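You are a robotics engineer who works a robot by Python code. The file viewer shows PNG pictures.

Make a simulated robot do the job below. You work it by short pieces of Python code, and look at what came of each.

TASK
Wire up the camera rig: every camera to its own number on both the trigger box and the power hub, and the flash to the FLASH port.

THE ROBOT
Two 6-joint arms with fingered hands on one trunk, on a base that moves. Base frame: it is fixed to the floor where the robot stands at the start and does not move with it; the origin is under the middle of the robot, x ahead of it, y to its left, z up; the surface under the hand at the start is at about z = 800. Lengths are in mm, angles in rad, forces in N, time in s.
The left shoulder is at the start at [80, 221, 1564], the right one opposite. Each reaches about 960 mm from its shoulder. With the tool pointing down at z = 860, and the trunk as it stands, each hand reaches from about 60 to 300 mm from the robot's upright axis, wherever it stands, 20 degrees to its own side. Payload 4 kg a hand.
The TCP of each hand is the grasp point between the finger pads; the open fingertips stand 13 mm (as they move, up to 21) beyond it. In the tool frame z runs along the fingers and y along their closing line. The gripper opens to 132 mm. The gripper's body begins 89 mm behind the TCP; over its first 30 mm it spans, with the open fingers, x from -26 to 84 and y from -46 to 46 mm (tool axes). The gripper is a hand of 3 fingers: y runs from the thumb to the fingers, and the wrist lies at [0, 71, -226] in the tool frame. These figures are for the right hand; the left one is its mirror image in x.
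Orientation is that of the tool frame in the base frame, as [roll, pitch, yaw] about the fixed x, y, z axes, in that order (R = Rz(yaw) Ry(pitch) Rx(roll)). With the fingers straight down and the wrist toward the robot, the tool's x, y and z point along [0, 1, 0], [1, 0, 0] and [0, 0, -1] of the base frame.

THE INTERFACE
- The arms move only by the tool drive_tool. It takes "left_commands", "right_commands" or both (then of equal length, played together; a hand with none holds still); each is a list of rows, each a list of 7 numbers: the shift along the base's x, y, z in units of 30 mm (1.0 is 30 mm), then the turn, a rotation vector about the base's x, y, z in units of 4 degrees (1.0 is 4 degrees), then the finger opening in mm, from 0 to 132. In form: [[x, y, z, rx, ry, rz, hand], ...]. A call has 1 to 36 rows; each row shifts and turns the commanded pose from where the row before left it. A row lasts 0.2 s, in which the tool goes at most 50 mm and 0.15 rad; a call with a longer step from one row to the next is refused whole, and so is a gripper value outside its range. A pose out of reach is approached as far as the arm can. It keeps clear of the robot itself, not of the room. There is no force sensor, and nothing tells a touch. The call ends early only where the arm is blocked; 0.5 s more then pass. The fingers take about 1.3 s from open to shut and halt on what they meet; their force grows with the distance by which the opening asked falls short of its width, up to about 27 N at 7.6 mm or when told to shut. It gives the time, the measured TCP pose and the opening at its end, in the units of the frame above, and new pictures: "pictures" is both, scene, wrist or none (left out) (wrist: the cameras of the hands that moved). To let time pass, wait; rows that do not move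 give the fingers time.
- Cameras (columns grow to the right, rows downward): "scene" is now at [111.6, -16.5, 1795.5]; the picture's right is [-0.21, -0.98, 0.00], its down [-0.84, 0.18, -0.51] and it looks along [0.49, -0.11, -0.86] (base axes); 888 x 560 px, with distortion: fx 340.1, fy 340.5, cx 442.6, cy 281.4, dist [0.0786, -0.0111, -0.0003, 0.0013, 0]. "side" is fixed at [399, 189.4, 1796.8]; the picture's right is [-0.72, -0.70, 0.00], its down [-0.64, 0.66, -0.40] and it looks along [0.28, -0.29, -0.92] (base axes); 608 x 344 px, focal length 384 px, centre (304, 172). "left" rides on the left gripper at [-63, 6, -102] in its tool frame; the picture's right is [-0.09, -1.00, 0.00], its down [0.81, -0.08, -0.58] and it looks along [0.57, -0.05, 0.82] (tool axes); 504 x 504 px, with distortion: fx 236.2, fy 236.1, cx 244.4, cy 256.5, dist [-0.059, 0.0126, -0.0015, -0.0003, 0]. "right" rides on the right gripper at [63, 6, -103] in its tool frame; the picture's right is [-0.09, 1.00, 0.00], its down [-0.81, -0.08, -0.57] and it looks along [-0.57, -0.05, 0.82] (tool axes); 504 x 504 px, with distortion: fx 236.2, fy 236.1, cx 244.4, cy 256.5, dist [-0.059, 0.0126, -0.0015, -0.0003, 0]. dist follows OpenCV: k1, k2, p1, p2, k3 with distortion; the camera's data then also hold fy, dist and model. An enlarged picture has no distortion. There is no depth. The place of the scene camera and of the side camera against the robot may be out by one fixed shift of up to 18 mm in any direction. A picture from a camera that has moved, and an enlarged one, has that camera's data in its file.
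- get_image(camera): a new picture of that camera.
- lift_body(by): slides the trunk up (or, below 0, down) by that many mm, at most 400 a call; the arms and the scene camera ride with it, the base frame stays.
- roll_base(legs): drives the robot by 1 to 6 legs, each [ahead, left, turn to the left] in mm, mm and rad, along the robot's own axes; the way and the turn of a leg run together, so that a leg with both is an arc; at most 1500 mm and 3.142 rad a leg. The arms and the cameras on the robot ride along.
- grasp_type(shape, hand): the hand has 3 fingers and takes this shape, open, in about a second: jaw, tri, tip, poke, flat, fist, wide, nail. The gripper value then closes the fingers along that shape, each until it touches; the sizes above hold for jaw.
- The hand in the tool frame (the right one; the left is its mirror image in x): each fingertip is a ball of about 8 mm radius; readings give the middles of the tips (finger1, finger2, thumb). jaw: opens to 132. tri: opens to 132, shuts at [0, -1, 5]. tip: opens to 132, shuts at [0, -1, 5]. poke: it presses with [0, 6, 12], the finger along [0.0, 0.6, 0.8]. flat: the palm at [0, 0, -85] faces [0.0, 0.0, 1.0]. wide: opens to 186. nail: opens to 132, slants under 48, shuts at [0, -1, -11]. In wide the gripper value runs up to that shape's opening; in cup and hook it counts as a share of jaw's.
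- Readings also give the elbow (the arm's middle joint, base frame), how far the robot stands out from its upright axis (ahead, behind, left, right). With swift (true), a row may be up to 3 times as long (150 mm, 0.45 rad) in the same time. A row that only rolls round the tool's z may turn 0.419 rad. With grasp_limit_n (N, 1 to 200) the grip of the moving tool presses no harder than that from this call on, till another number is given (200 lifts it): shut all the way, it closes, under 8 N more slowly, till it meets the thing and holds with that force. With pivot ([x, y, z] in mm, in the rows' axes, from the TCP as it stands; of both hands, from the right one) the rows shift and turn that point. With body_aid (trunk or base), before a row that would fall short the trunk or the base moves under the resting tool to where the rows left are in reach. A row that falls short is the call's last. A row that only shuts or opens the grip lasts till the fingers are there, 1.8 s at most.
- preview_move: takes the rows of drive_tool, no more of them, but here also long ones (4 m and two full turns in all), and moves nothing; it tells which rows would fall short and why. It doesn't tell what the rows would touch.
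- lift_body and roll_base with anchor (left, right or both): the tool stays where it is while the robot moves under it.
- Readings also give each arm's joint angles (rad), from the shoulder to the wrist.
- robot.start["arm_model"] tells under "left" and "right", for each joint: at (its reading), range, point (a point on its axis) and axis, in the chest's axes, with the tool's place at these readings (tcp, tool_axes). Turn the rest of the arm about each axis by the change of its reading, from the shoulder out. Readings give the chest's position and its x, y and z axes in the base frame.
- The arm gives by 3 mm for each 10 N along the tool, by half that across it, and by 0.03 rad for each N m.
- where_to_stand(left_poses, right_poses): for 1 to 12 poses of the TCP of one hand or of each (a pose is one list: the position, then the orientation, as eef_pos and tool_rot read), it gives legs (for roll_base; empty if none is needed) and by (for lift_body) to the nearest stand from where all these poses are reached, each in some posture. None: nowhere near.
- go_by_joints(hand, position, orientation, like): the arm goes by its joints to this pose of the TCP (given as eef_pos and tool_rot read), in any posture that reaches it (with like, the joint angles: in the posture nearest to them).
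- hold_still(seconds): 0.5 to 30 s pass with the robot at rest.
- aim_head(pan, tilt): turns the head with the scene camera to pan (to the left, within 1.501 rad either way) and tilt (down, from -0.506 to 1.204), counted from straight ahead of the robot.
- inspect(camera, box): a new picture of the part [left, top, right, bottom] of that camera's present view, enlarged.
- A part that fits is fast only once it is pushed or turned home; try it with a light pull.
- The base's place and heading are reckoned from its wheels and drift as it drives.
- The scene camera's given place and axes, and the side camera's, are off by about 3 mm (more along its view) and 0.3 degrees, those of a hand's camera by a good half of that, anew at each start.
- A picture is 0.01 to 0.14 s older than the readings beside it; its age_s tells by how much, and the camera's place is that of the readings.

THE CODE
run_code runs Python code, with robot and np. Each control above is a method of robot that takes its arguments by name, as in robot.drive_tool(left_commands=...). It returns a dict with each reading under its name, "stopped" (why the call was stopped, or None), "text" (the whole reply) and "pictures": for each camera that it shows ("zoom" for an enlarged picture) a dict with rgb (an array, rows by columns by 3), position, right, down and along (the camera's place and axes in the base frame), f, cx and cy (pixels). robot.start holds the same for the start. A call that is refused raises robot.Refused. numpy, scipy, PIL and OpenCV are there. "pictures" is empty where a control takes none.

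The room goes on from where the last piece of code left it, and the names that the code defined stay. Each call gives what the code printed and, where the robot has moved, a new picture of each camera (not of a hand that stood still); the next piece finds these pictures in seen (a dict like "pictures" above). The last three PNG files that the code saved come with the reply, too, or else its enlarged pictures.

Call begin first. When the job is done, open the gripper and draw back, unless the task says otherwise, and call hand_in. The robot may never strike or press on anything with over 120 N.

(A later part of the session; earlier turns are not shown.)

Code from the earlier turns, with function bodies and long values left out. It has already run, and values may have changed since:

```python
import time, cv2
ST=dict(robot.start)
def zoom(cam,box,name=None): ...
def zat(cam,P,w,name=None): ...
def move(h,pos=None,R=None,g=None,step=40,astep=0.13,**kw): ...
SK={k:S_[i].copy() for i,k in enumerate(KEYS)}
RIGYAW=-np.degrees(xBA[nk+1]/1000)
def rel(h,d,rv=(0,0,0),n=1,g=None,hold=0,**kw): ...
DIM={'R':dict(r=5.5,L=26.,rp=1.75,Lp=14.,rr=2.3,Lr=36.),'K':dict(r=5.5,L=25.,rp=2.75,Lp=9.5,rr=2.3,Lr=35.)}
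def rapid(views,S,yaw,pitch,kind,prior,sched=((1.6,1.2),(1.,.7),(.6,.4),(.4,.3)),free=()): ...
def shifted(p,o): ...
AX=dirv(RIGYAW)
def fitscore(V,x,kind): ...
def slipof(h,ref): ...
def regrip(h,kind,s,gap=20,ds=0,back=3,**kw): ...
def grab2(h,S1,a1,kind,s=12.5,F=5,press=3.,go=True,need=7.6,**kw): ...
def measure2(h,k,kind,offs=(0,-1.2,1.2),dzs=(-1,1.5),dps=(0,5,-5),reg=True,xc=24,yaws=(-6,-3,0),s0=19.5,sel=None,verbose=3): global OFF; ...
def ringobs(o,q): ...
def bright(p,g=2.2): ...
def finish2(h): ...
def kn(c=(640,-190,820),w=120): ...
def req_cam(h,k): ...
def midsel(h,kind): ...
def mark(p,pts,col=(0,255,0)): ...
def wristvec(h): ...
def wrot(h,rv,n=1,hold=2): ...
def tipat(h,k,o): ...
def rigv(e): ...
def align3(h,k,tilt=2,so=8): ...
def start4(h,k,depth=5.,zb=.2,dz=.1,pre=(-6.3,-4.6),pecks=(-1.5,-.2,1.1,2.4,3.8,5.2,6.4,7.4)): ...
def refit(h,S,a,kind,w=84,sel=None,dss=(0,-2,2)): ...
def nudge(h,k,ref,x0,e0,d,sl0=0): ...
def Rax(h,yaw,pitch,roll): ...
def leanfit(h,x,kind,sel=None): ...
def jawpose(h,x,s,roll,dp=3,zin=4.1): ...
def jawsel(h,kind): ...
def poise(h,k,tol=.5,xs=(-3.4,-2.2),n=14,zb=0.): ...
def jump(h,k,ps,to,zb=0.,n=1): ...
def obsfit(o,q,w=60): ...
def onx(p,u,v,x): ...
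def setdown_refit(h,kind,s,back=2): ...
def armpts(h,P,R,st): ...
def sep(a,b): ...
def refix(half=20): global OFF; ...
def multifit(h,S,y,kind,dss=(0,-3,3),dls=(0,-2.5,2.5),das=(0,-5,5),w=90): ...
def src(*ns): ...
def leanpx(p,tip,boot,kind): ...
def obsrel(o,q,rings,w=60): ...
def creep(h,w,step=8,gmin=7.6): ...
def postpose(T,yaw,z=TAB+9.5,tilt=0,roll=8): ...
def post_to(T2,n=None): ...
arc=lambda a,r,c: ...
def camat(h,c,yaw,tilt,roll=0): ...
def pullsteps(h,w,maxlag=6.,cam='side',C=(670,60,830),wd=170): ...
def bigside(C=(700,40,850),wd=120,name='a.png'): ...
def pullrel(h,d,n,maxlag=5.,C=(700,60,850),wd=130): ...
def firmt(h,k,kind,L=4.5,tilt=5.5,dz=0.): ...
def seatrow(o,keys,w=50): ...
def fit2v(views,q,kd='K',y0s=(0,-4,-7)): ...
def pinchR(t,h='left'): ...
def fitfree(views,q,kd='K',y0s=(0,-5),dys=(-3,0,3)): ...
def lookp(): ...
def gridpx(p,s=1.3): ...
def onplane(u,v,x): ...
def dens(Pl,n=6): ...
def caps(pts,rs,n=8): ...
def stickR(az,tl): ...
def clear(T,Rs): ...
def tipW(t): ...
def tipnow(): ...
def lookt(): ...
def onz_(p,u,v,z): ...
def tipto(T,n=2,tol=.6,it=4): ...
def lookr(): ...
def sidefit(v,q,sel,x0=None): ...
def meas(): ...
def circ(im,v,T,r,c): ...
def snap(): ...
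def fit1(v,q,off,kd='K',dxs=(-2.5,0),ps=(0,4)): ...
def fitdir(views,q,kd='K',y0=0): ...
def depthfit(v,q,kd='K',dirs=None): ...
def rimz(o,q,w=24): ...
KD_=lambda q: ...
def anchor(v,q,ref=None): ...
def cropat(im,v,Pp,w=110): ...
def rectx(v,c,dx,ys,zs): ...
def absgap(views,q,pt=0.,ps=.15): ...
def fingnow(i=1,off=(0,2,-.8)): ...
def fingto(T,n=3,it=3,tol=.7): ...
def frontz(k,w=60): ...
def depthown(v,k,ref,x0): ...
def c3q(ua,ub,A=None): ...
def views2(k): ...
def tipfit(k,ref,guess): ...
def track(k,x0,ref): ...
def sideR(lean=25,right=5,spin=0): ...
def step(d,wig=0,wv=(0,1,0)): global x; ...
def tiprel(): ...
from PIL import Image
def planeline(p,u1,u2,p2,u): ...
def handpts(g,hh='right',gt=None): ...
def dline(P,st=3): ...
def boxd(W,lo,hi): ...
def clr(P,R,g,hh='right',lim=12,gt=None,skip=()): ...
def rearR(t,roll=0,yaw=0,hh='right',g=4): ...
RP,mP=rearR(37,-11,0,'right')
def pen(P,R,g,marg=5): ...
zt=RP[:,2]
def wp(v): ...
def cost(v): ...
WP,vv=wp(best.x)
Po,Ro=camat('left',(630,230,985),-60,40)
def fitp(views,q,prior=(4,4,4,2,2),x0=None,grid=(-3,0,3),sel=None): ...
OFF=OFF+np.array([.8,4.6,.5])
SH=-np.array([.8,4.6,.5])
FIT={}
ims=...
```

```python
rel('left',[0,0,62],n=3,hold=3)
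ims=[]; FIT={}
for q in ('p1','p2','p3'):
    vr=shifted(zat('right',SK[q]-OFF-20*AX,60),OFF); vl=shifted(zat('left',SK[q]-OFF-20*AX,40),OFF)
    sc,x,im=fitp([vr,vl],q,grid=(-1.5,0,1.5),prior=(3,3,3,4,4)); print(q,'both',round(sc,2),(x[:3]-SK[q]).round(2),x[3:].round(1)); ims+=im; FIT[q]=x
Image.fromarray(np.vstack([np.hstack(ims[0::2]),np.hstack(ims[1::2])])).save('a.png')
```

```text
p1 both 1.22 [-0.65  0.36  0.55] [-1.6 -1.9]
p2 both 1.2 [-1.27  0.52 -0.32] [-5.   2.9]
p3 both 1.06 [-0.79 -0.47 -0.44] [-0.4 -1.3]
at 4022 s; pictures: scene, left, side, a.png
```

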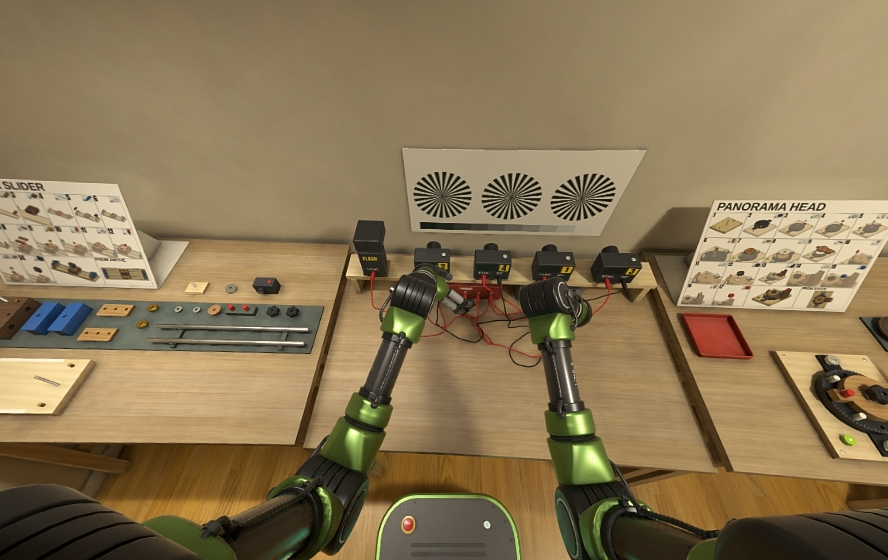

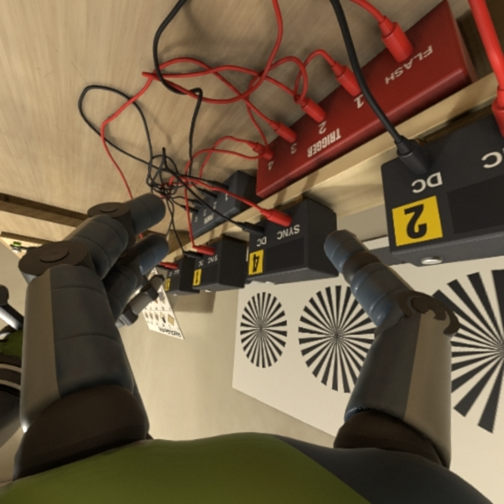

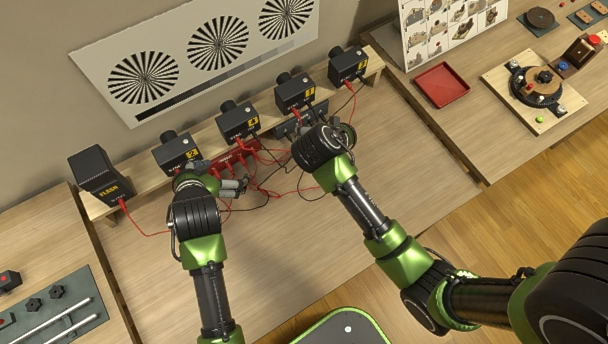

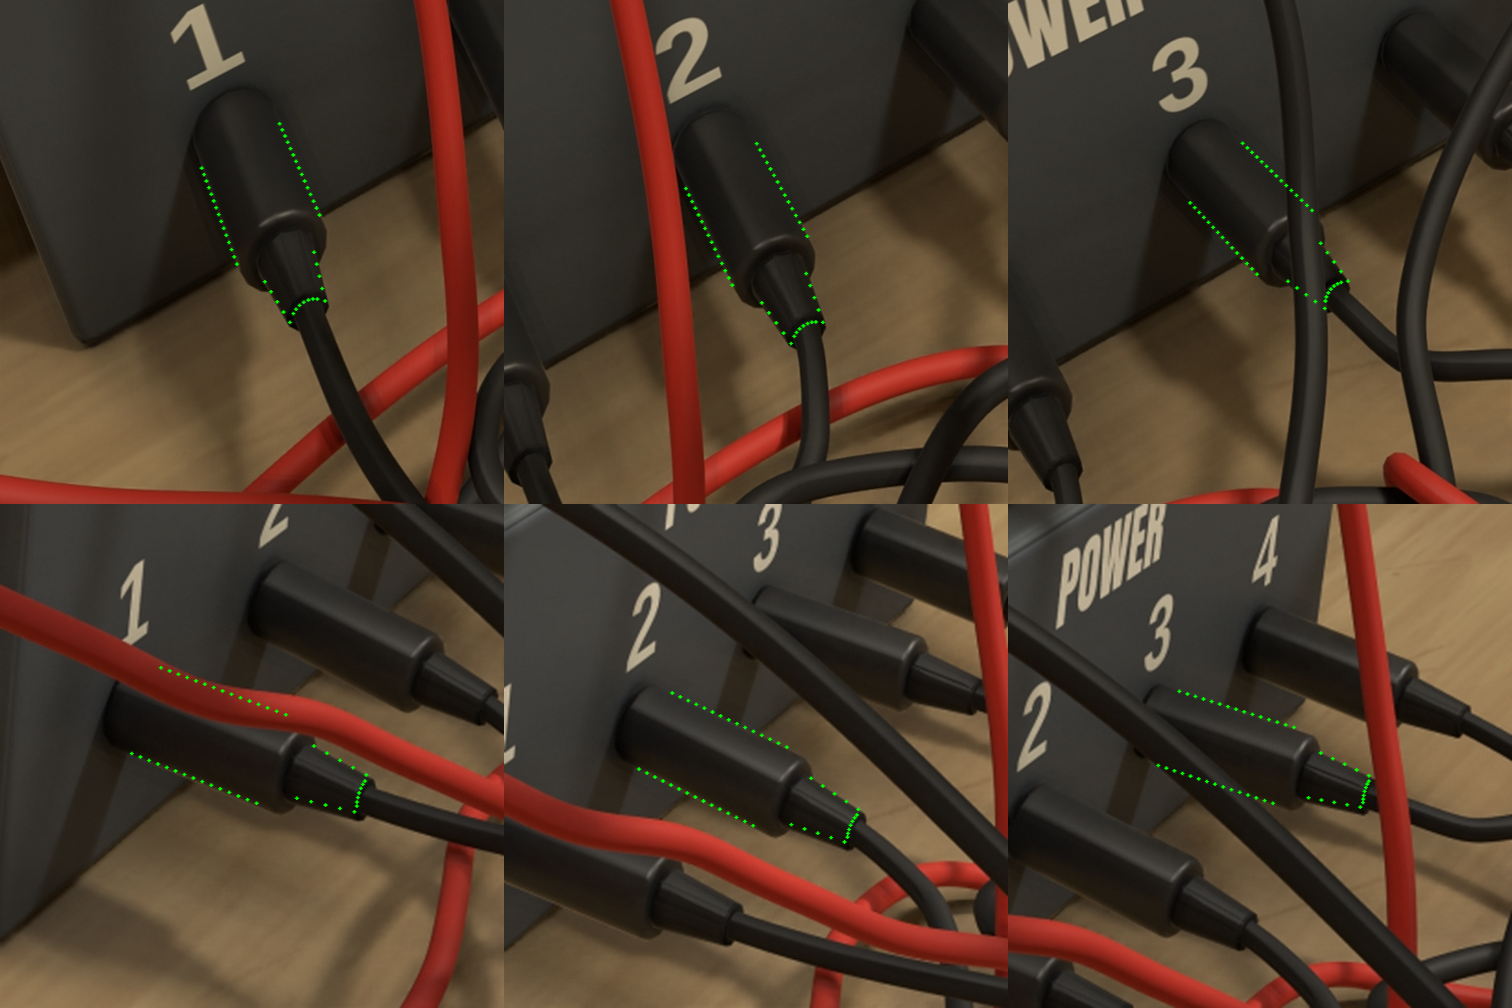

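```python
print(DIM['K2'])
ims=[]
for q in ('p1','p2','p3','p4'):
    vr=shifted(zat('right',SK[q]-OFF-16*AX,70),OFF); vl=shifted(zat('left',SK[q]-OFF-16*AX,46),OFF)
    try: im=absgap([vr,vl],q,0,3)
    except Exception as e: print(q,e)
    ims.append(rimz('left',q,16))
Image.fromarray(np.hstack([cv2.resize(i,(480,480)) for i in ims])).save('a.png')
```

```text
{'r': 5.9, 'L': 25.0, 'rp': 2.75, 'Lp': 9.5, 'rr': 3.75, 'Lr': 25.2, 'rt': 2.2}
p1   gap 0.35 y 0.4 z 0.5 yaw -0.8 pitch 1.3 sc 1.26 [0.87]
p2   gap 1.00 y 0.7 z -0.8 yaw -4.0 pitch 3.7 sc 1.21 [0.93]
p3   gap 0.19 y 0.3 z -0.6 yaw 1.9 pitch -0.1 sc 1.14 [0.98]
p4   gap 0.43 y 1.1 z -1.0 yaw 3.5 pitch 2.2 sc 0.84 [0.97]
at 4022 s; pictures: a.png
```

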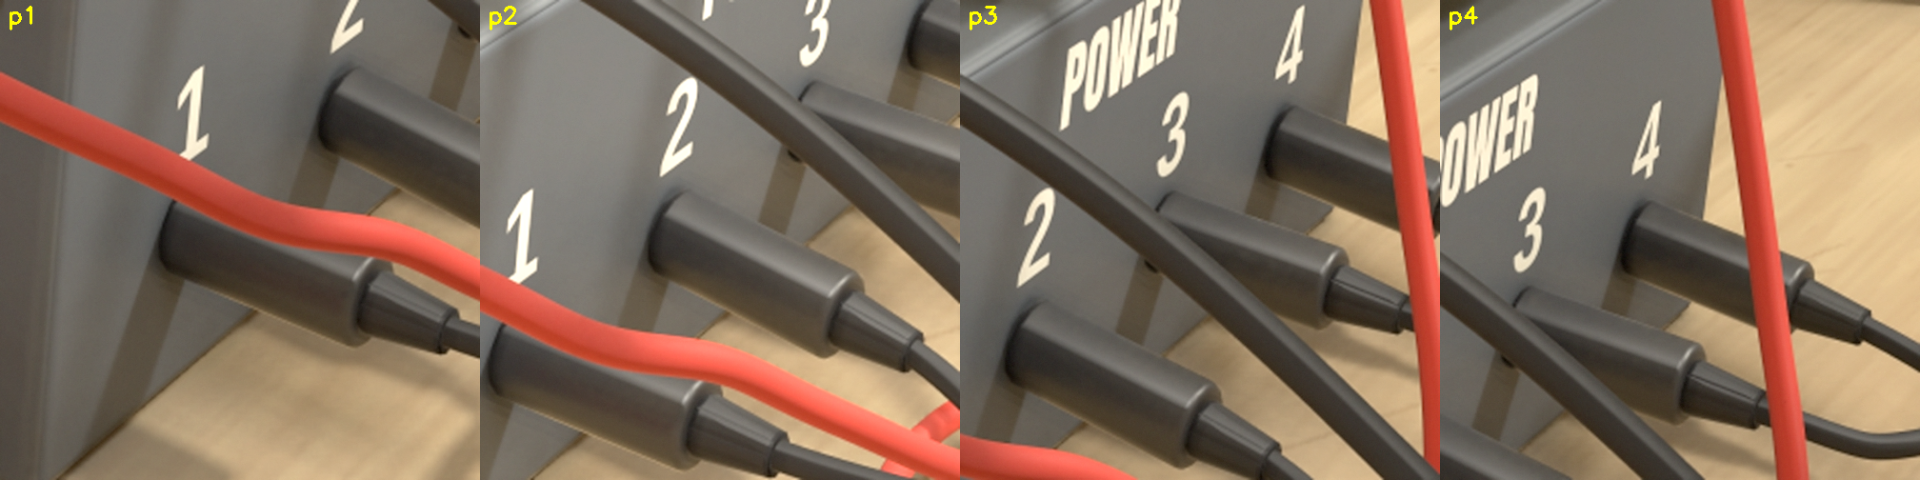

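```python
h,o='right','left'
def refs():
    return {q:zat('left',SK[q]-OFF-20*AX,30) for q in ('c1s','c1d','c3d','c4s','c4d')}
REF0=refs()
def pinchnow():
    z=zoom('right',[200,200,300,300]); F=np.array(ST['right_fingertips']); return z['tp']+z['tR']@((F[0]+F[2])/2),z['tp']+F@z['tR'].T
def gow(i,g=None,dP=0):
    move('right',WP[i][0]+SH+dP,RP,g=WP[i][1] if g is None else g,step=12); rel('right',[0,0,0],hold=1)
def shots(w=170):
    a=zat('right',np.array([755,-122,845]),w+90); b=zat('left',np.array([745,-122,870]),w*.7); Image.fromarray(np.hstack([a['rgb'],b['rgb']])).resize((1612,806)).save('a.png')
for i in (0,1,2,3): gow(i)
print(pinchnow()[1].round(1)); shots()
```

```text
[[ 746.1  -86.   894.4]
 [ 762.4  -96.3  908.9]
 [ 720.6 -169.8  888.3]]
at 4029 s; pictures: scene, right, side, a.png
```

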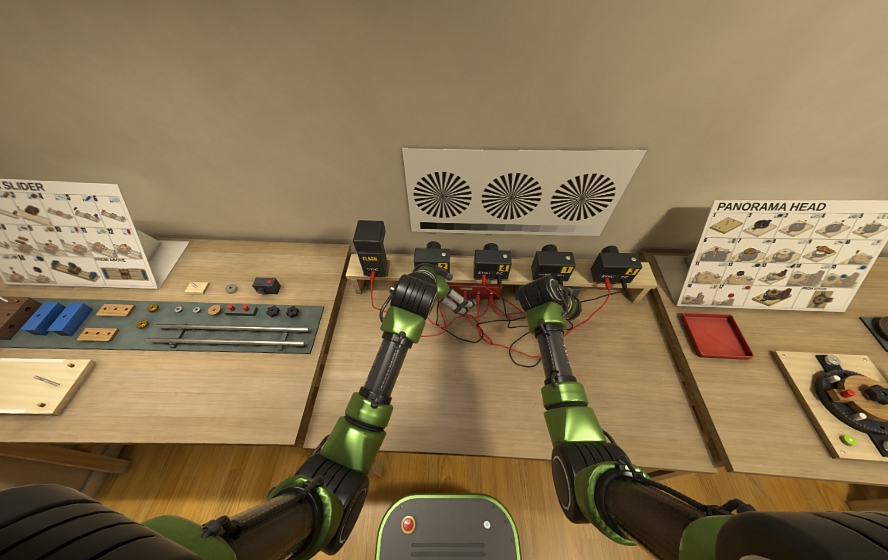

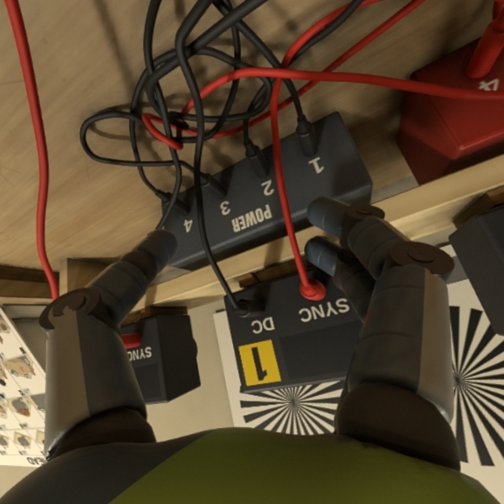

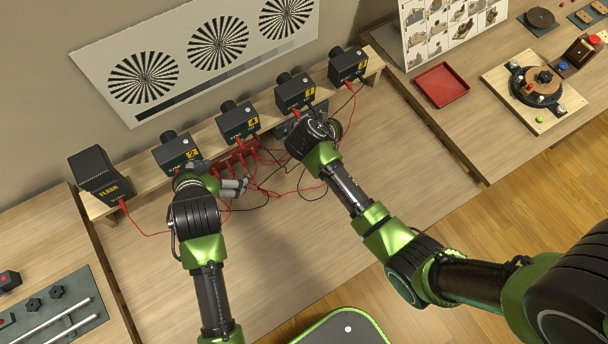

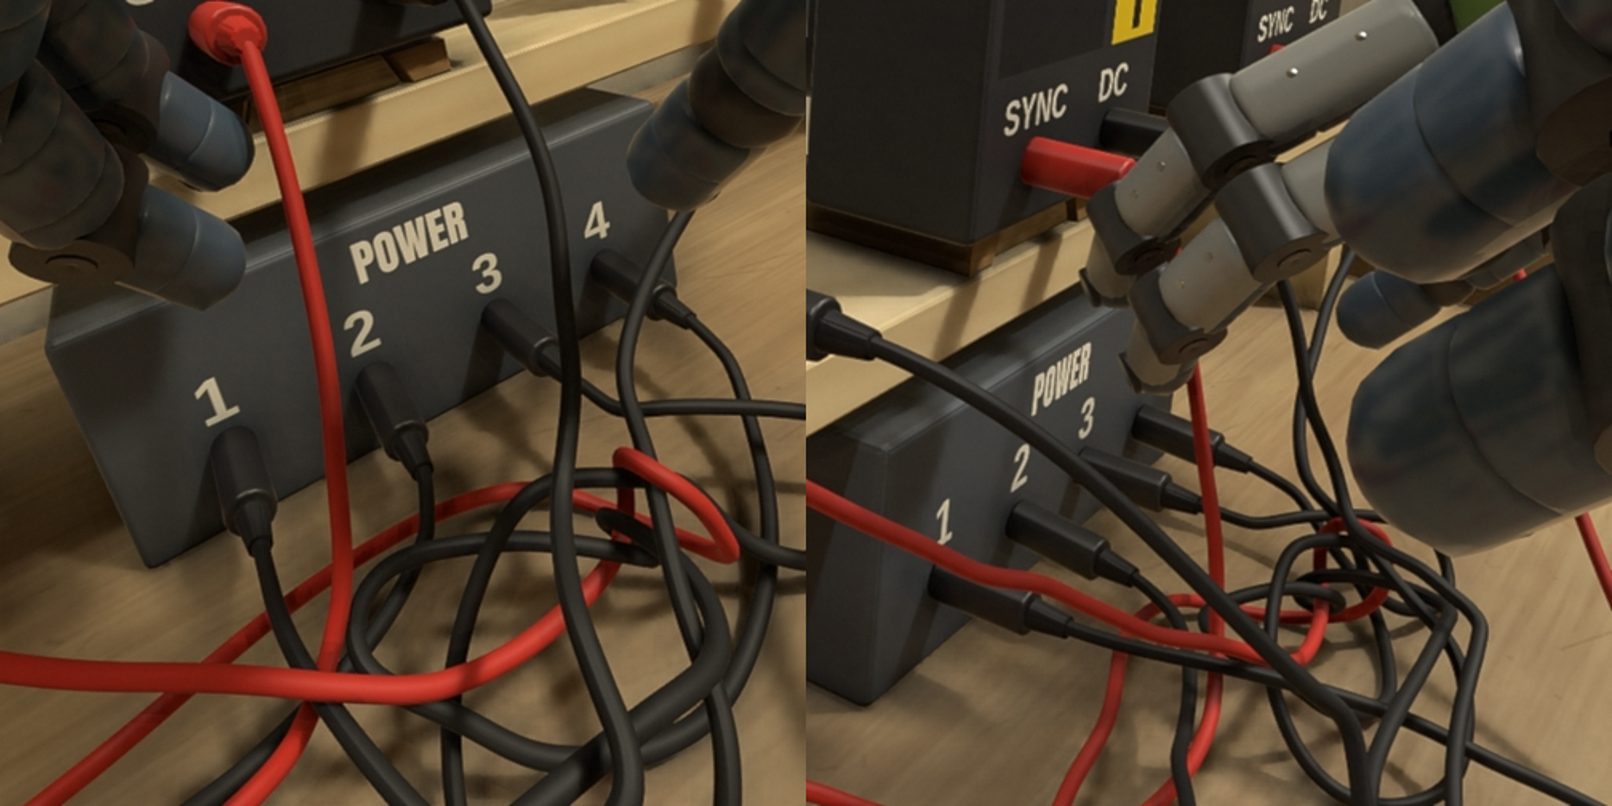

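```python
for i in (4,5): gow(i)
print(pinchnow()[1].round(1)); shots()
```

```text
[[ 757.2  -98.2  870.5]
 [ 773.5 -107.9  884.6]
 [ 738.5 -164.8  867.8]]
at 4032 s; pictures: scene, right, side, a.png
```

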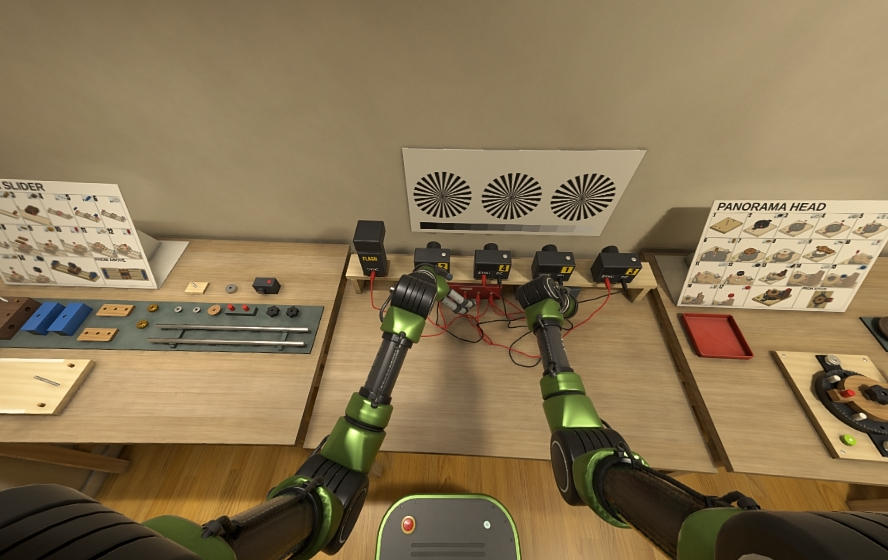

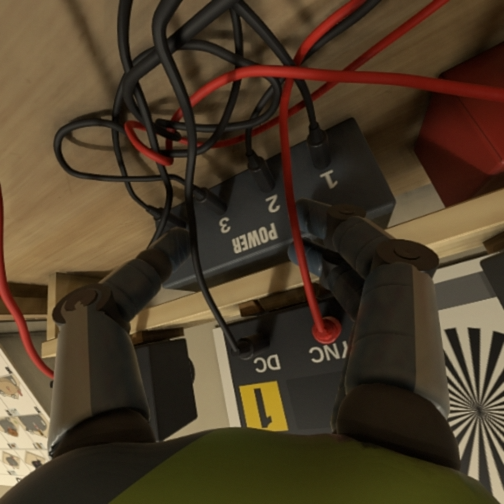

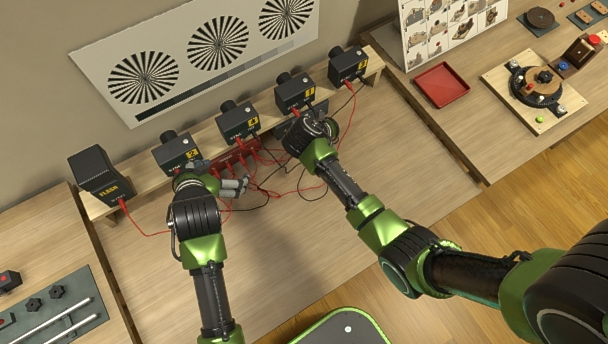

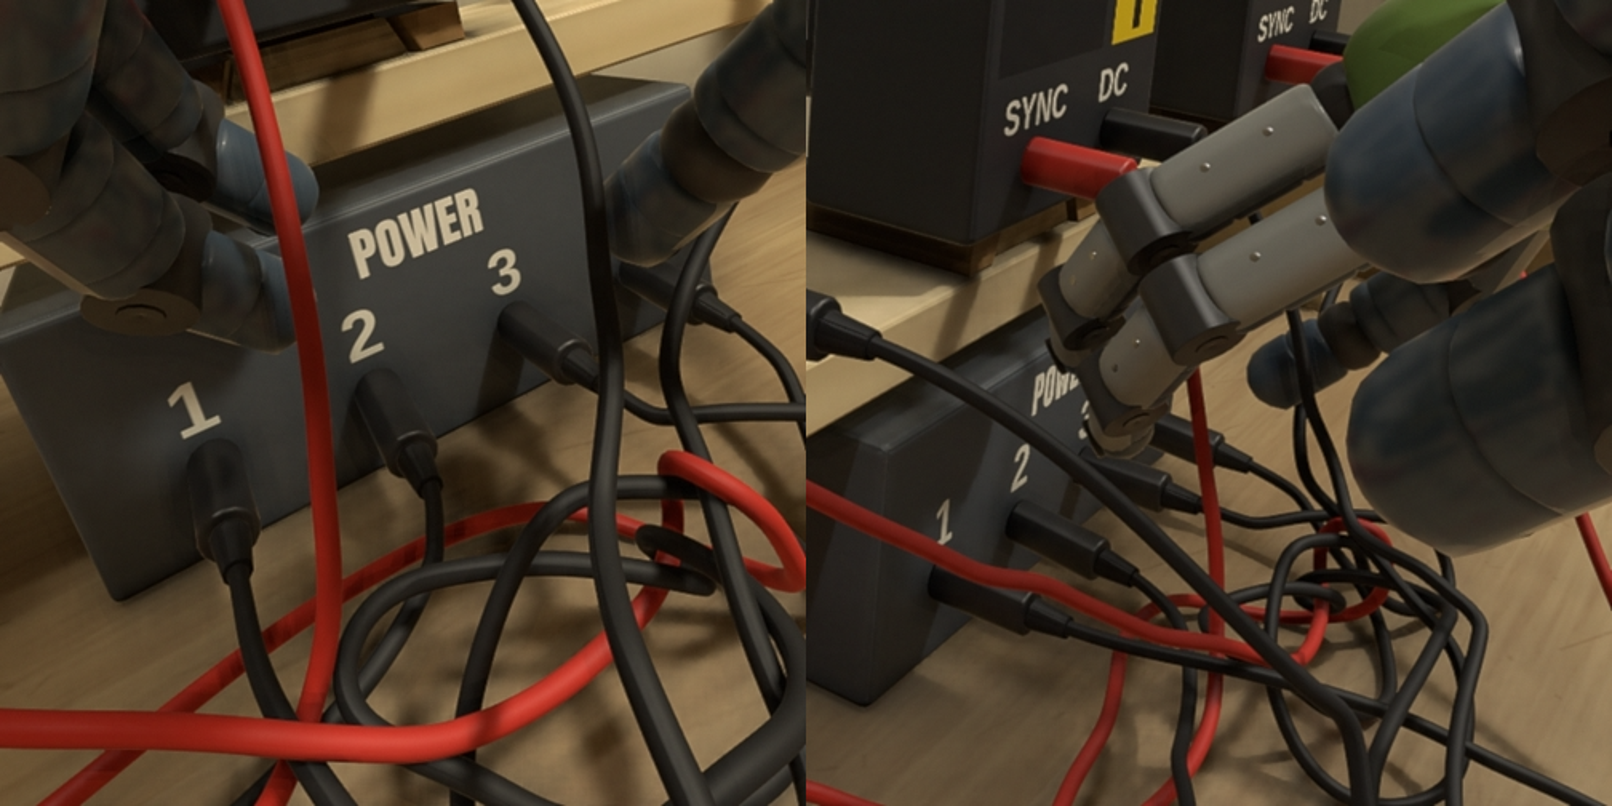

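```python
for i in (6,7): gow(i)
rel('right',[0,0,0],hold=2)
print(pinchnow()[1].round(1),ST['right_fingertips']); shots()
```

```text
[[ 759.9 -110.2  847.9]
 [ 776.5 -120.5  861.7]
 [ 754.6 -146.1  850.6]] [[12.0, 16.5, 4.2], [-11.9, 15.6, 4.8], [-0.2, -17.8, 3.3]]
at 4036 s; pictures: scene, right, side, a.png
```

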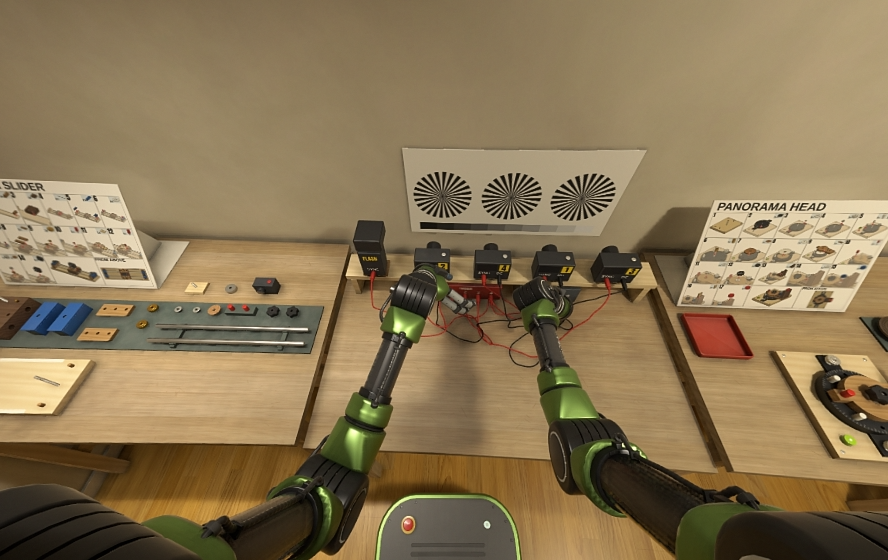

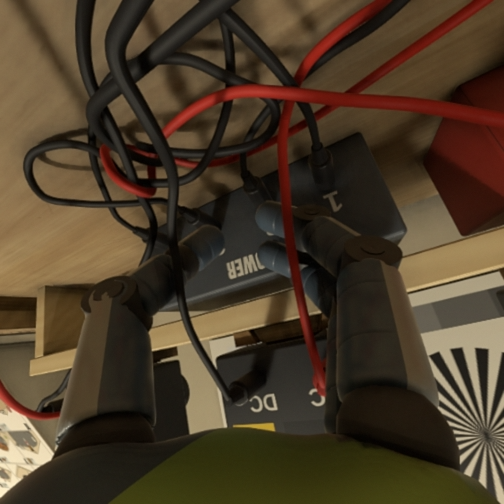

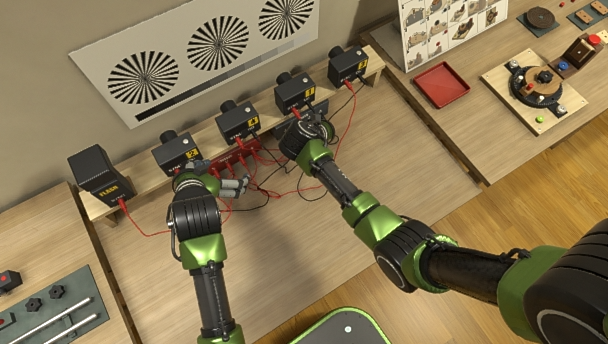

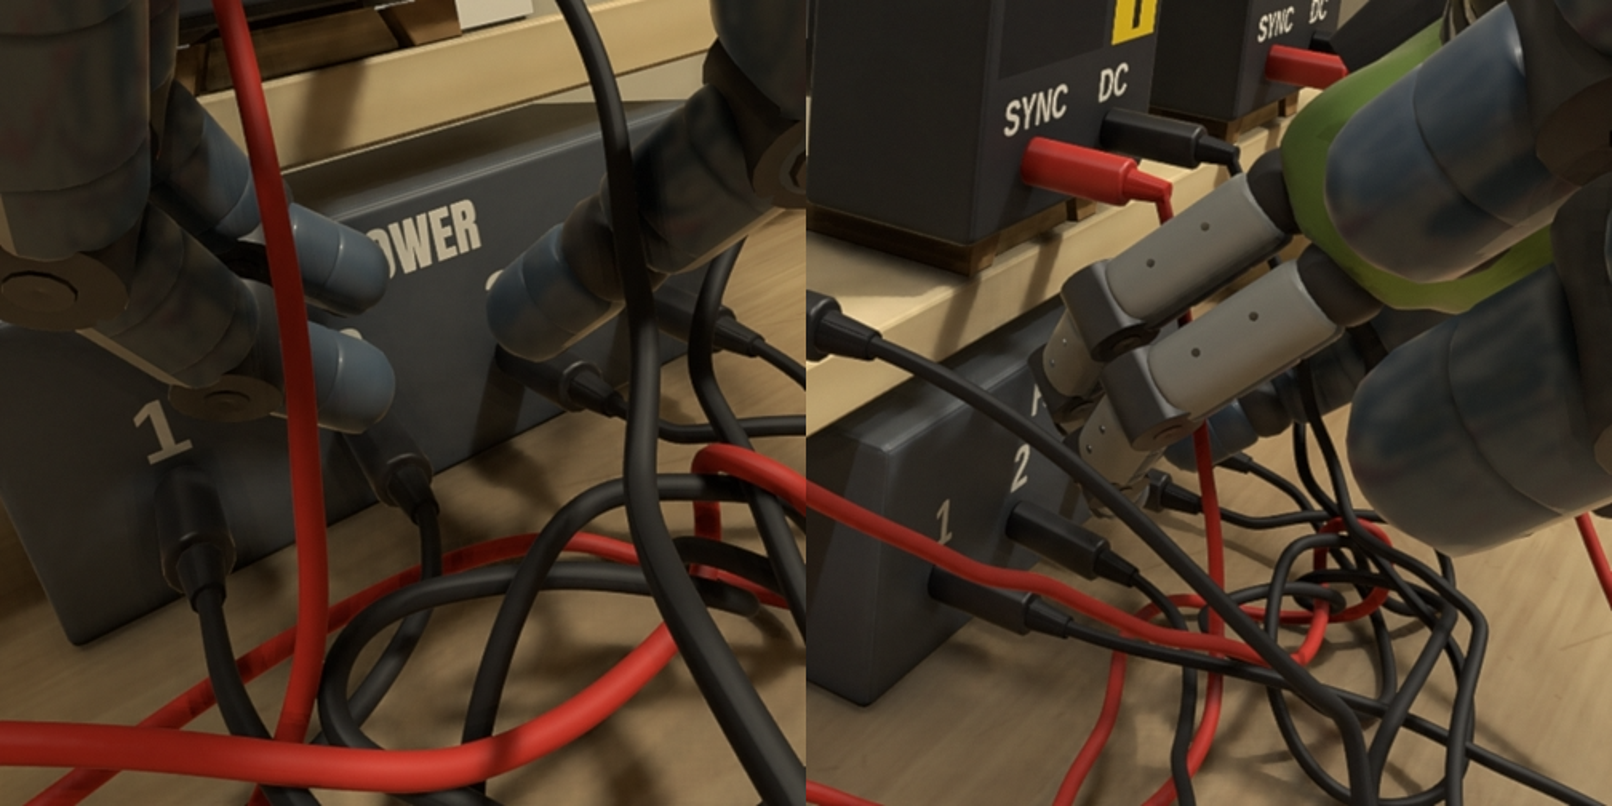

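```python
def pinto(T,n=2,g=None,tol=.5,it=3):
    for i in range(it):
        d=T-pinchnow()[0]
        if np.linalg.norm(d)<tol: break
        rel('right',d,n=n if i==0 else 1,hold=3,g=g)
    m_,F=pinchnow(); print('pinch',m_.round(1),'err',(m_-T).round(1),'line',(F[0]-F[2]).round(1))
PT=np.array([759.3,-118.2,821.4])
pinto(PT+[-.5,-3,15],n=3,g=10)
vr=shifted(zat('right',SK['p2']-OFF-20*AX,90),OFF); vl=shifted(zat('left',SK['p2']-OFF-20*AX,40),OFF)
sel=[('body',1,-10,-22),('body',-1,-10,-22),('rel',1),('rel',-1),('relend',[-45,-30,-15,0,15,30,45])]
sc,x,im=fitp([vr,vl],'p2',x0=FIT['p2'],grid=(0,),prior=(2,2,2,1,1),sel=sel); print(sc,(x-FIT['p2']).round(2)); Image.fromarray(np.hstack(im)).save('b.png')
shots()
```

```text
pinch [ 759.1 -121.2  837.3] err [0.3 0.  0.9] line [ 1.8 30.5 -3.7]
1.1913749531110078 [0.16 0.63 1.08 1.39 2.32]
at 4039 s; pictures: scene, right, side, b.png, a.png
```

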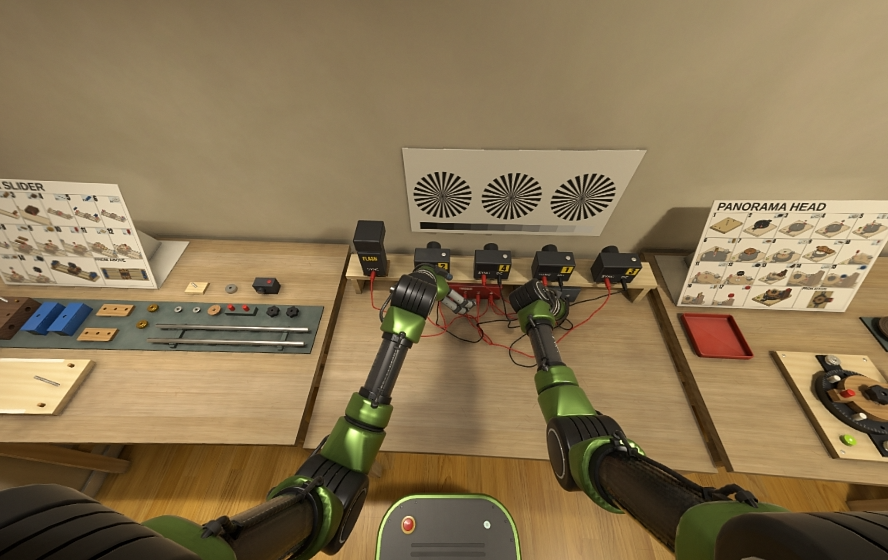

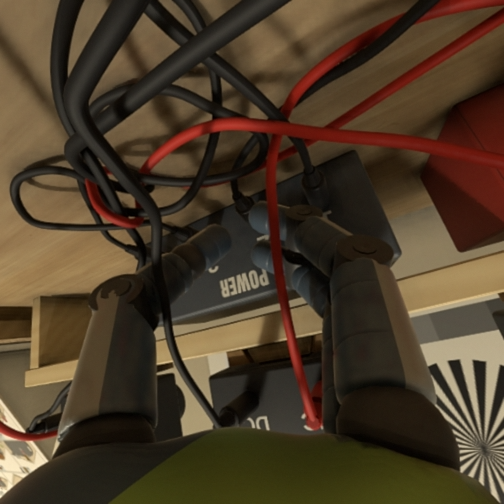

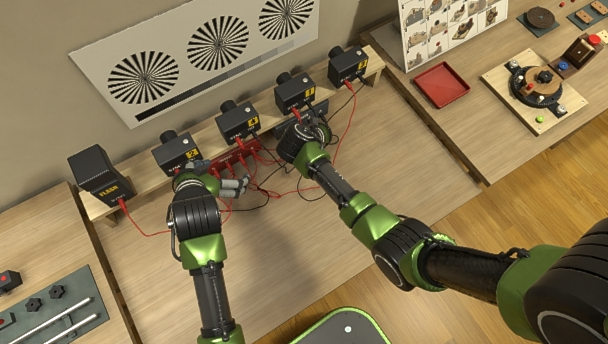

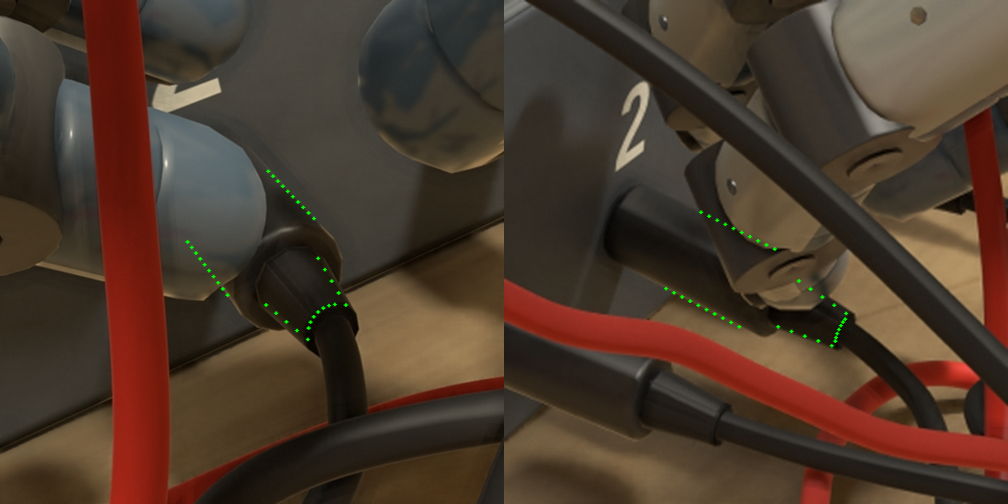

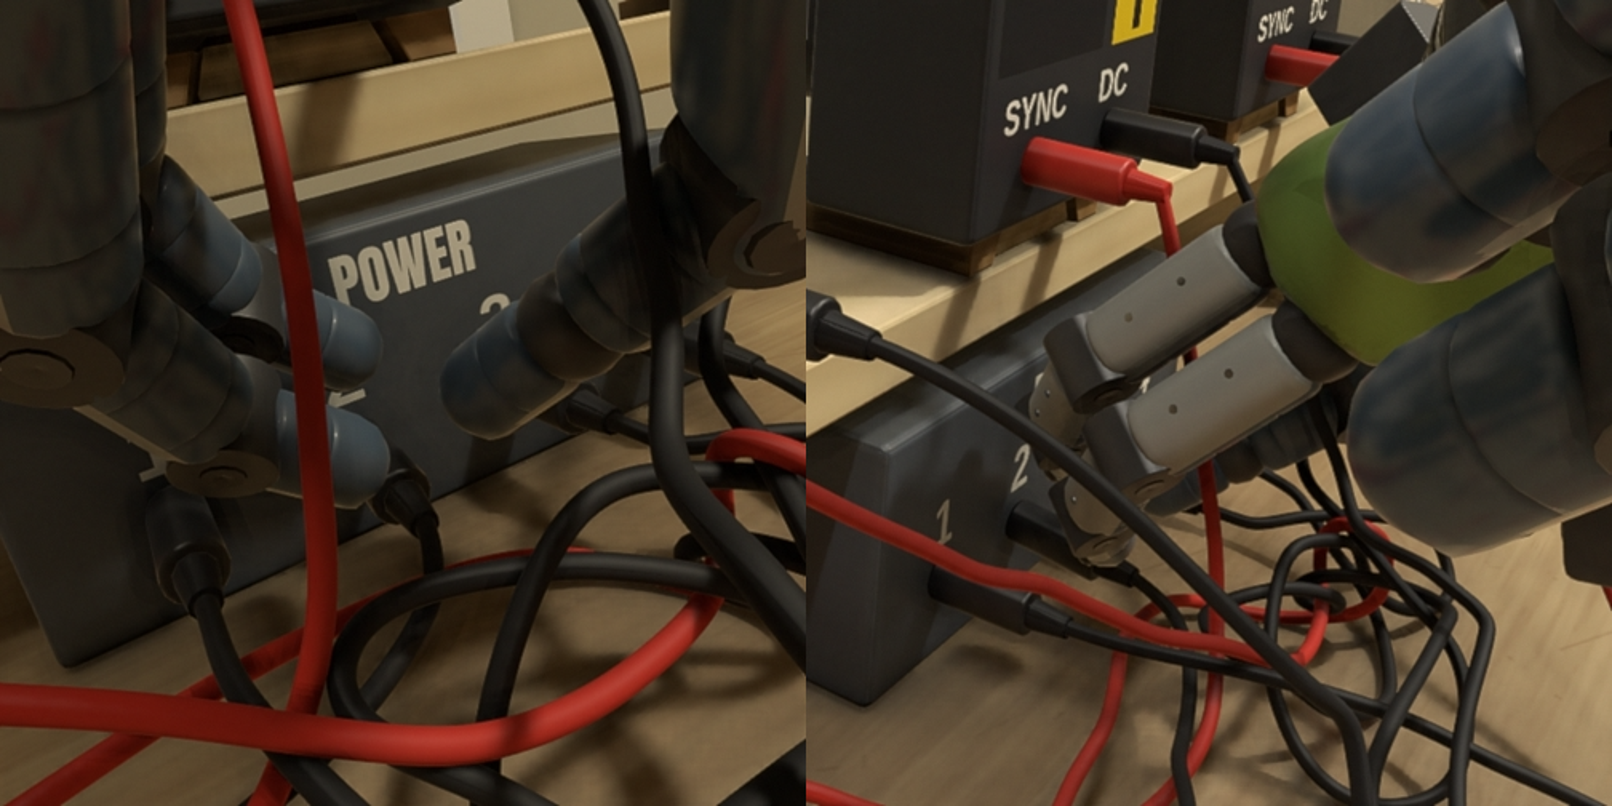

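```python
pinto(PT+[-.3,-1,6],n=2,it=1)
pinto(PT+[0,0,.3],n=2,it=2)
def close2(name='b.png'):
    a=zat('right',PT,90); b=zat('left',PT+[12,0,0],44); im=np.hstack([a['rgb'],b['rgb']]).astype(float); Image.fromarray(np.clip((im/255)**.75*255*1.15,0,255).astype(np.uint8)).resize((1612,806)).save(name); return a,b
close2(); shots()
```

```text
pinch [ 758.4 -118.4  827.9] err [-0.6  0.8  0.5] line [ 1.7 30.5 -3.7]
pinch [ 759.6 -118.   822. ] err [0.3 0.2 0.3] line [ 1.7 30.6 -3.7]
at 4042 s; pictures: scene, right, side, b.png, a.png
```

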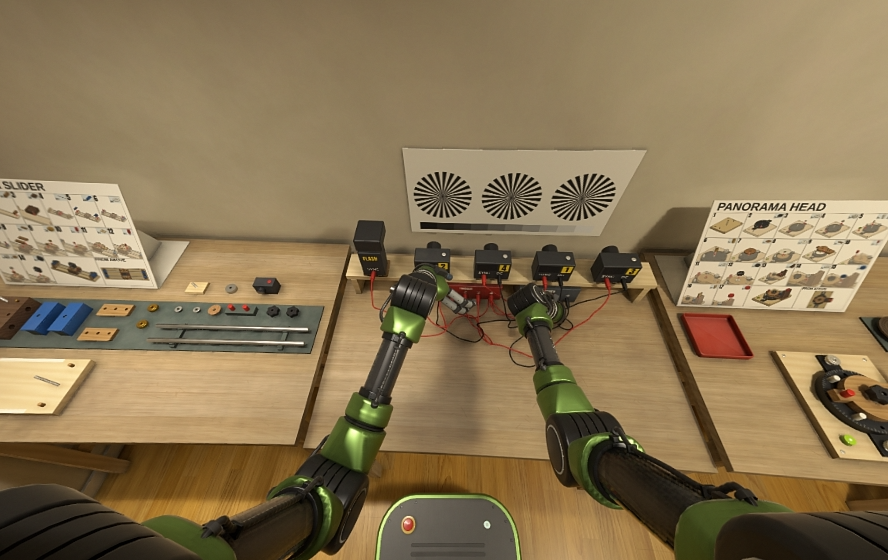

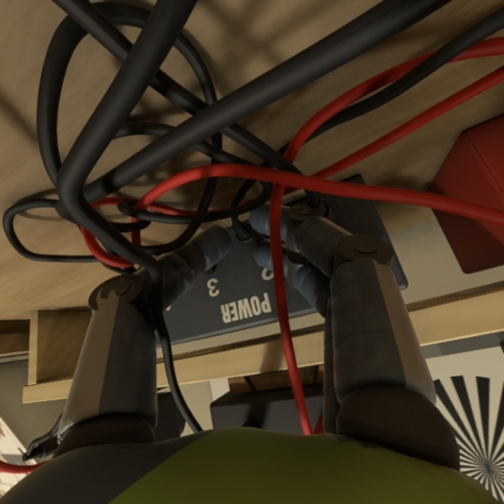

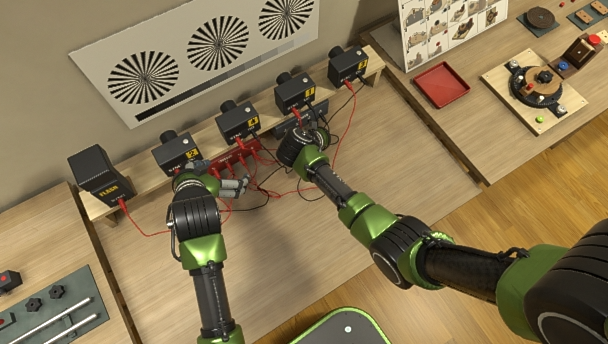

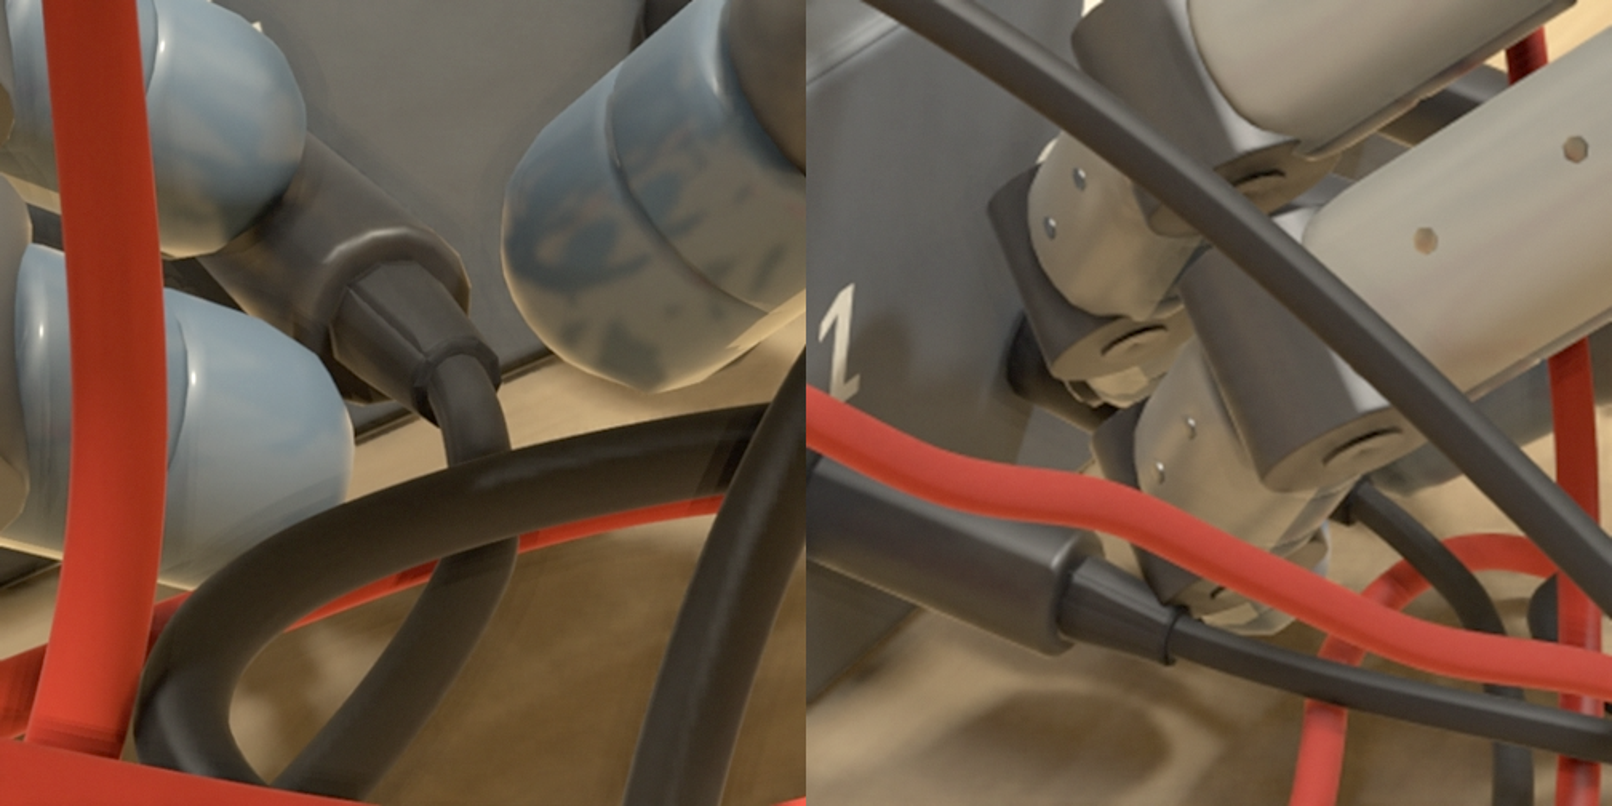

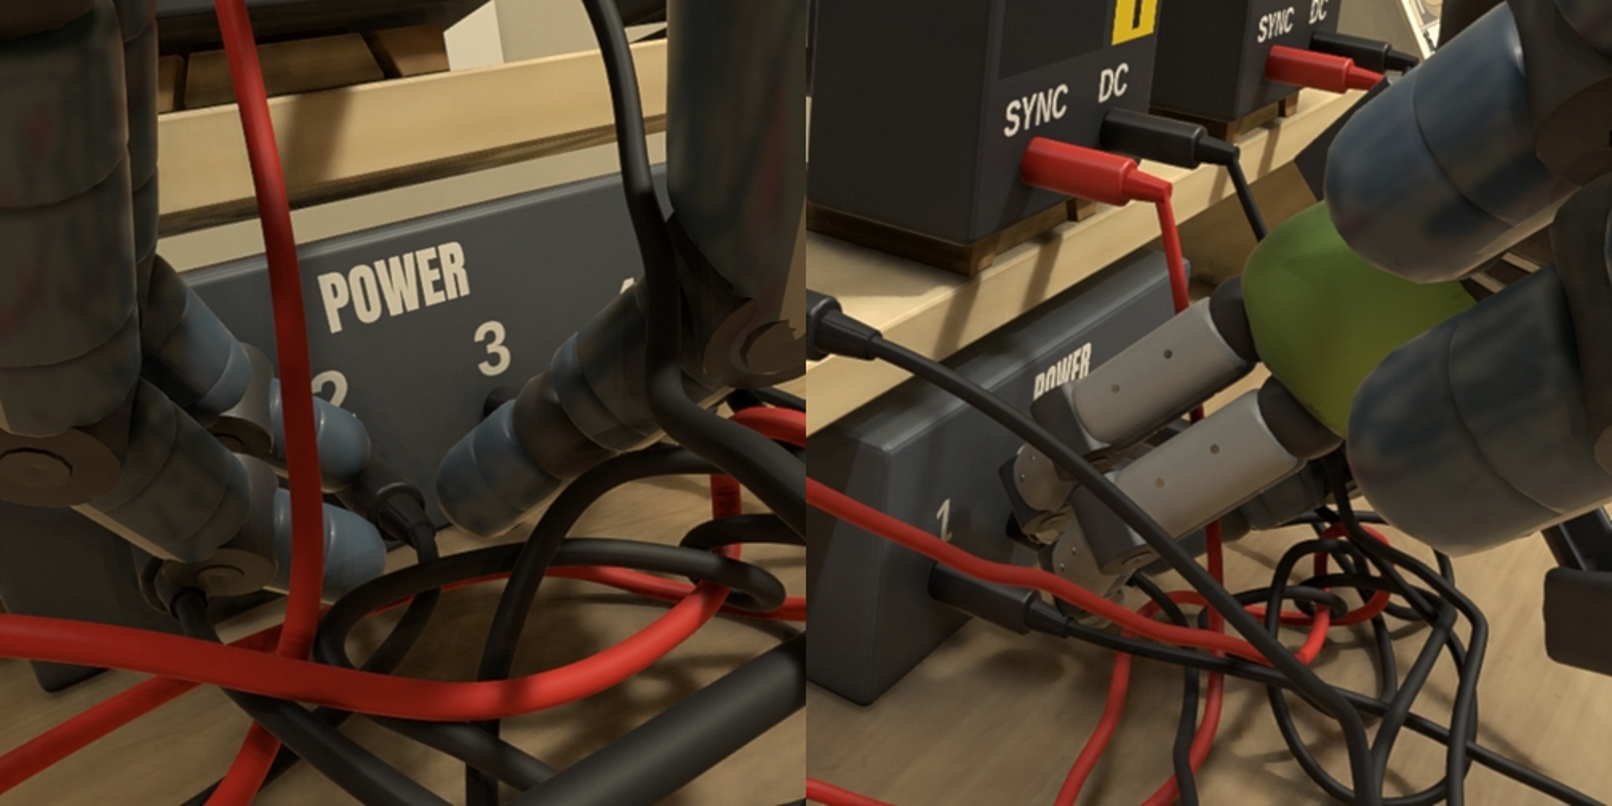

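```python
rel('right',[0,0,0],g=0,hold=3,grasp_limit_n=30)
m0,F=pinchnow(); print(m0.round(2),F.round(1),ST['right_fingertips'],[ (k_,v) for k_,v in ST.items() if 'right' in k_ and ('grip' in k_ or 'open' in k_)])
close2();
```

```text
[ 759.78 -118.04  821.85] [[ 759.2 -108.8  818.9]
 [ 777.9 -112.4  834.2]
 [ 760.4 -127.3  824.8]] [[11.7, 7.8, 5.4], [-11.9, 14.1, 5.4], [0.0, -7.7, 3.8]] []
at 4044 s; pictures: scene, right, side, b.png
```

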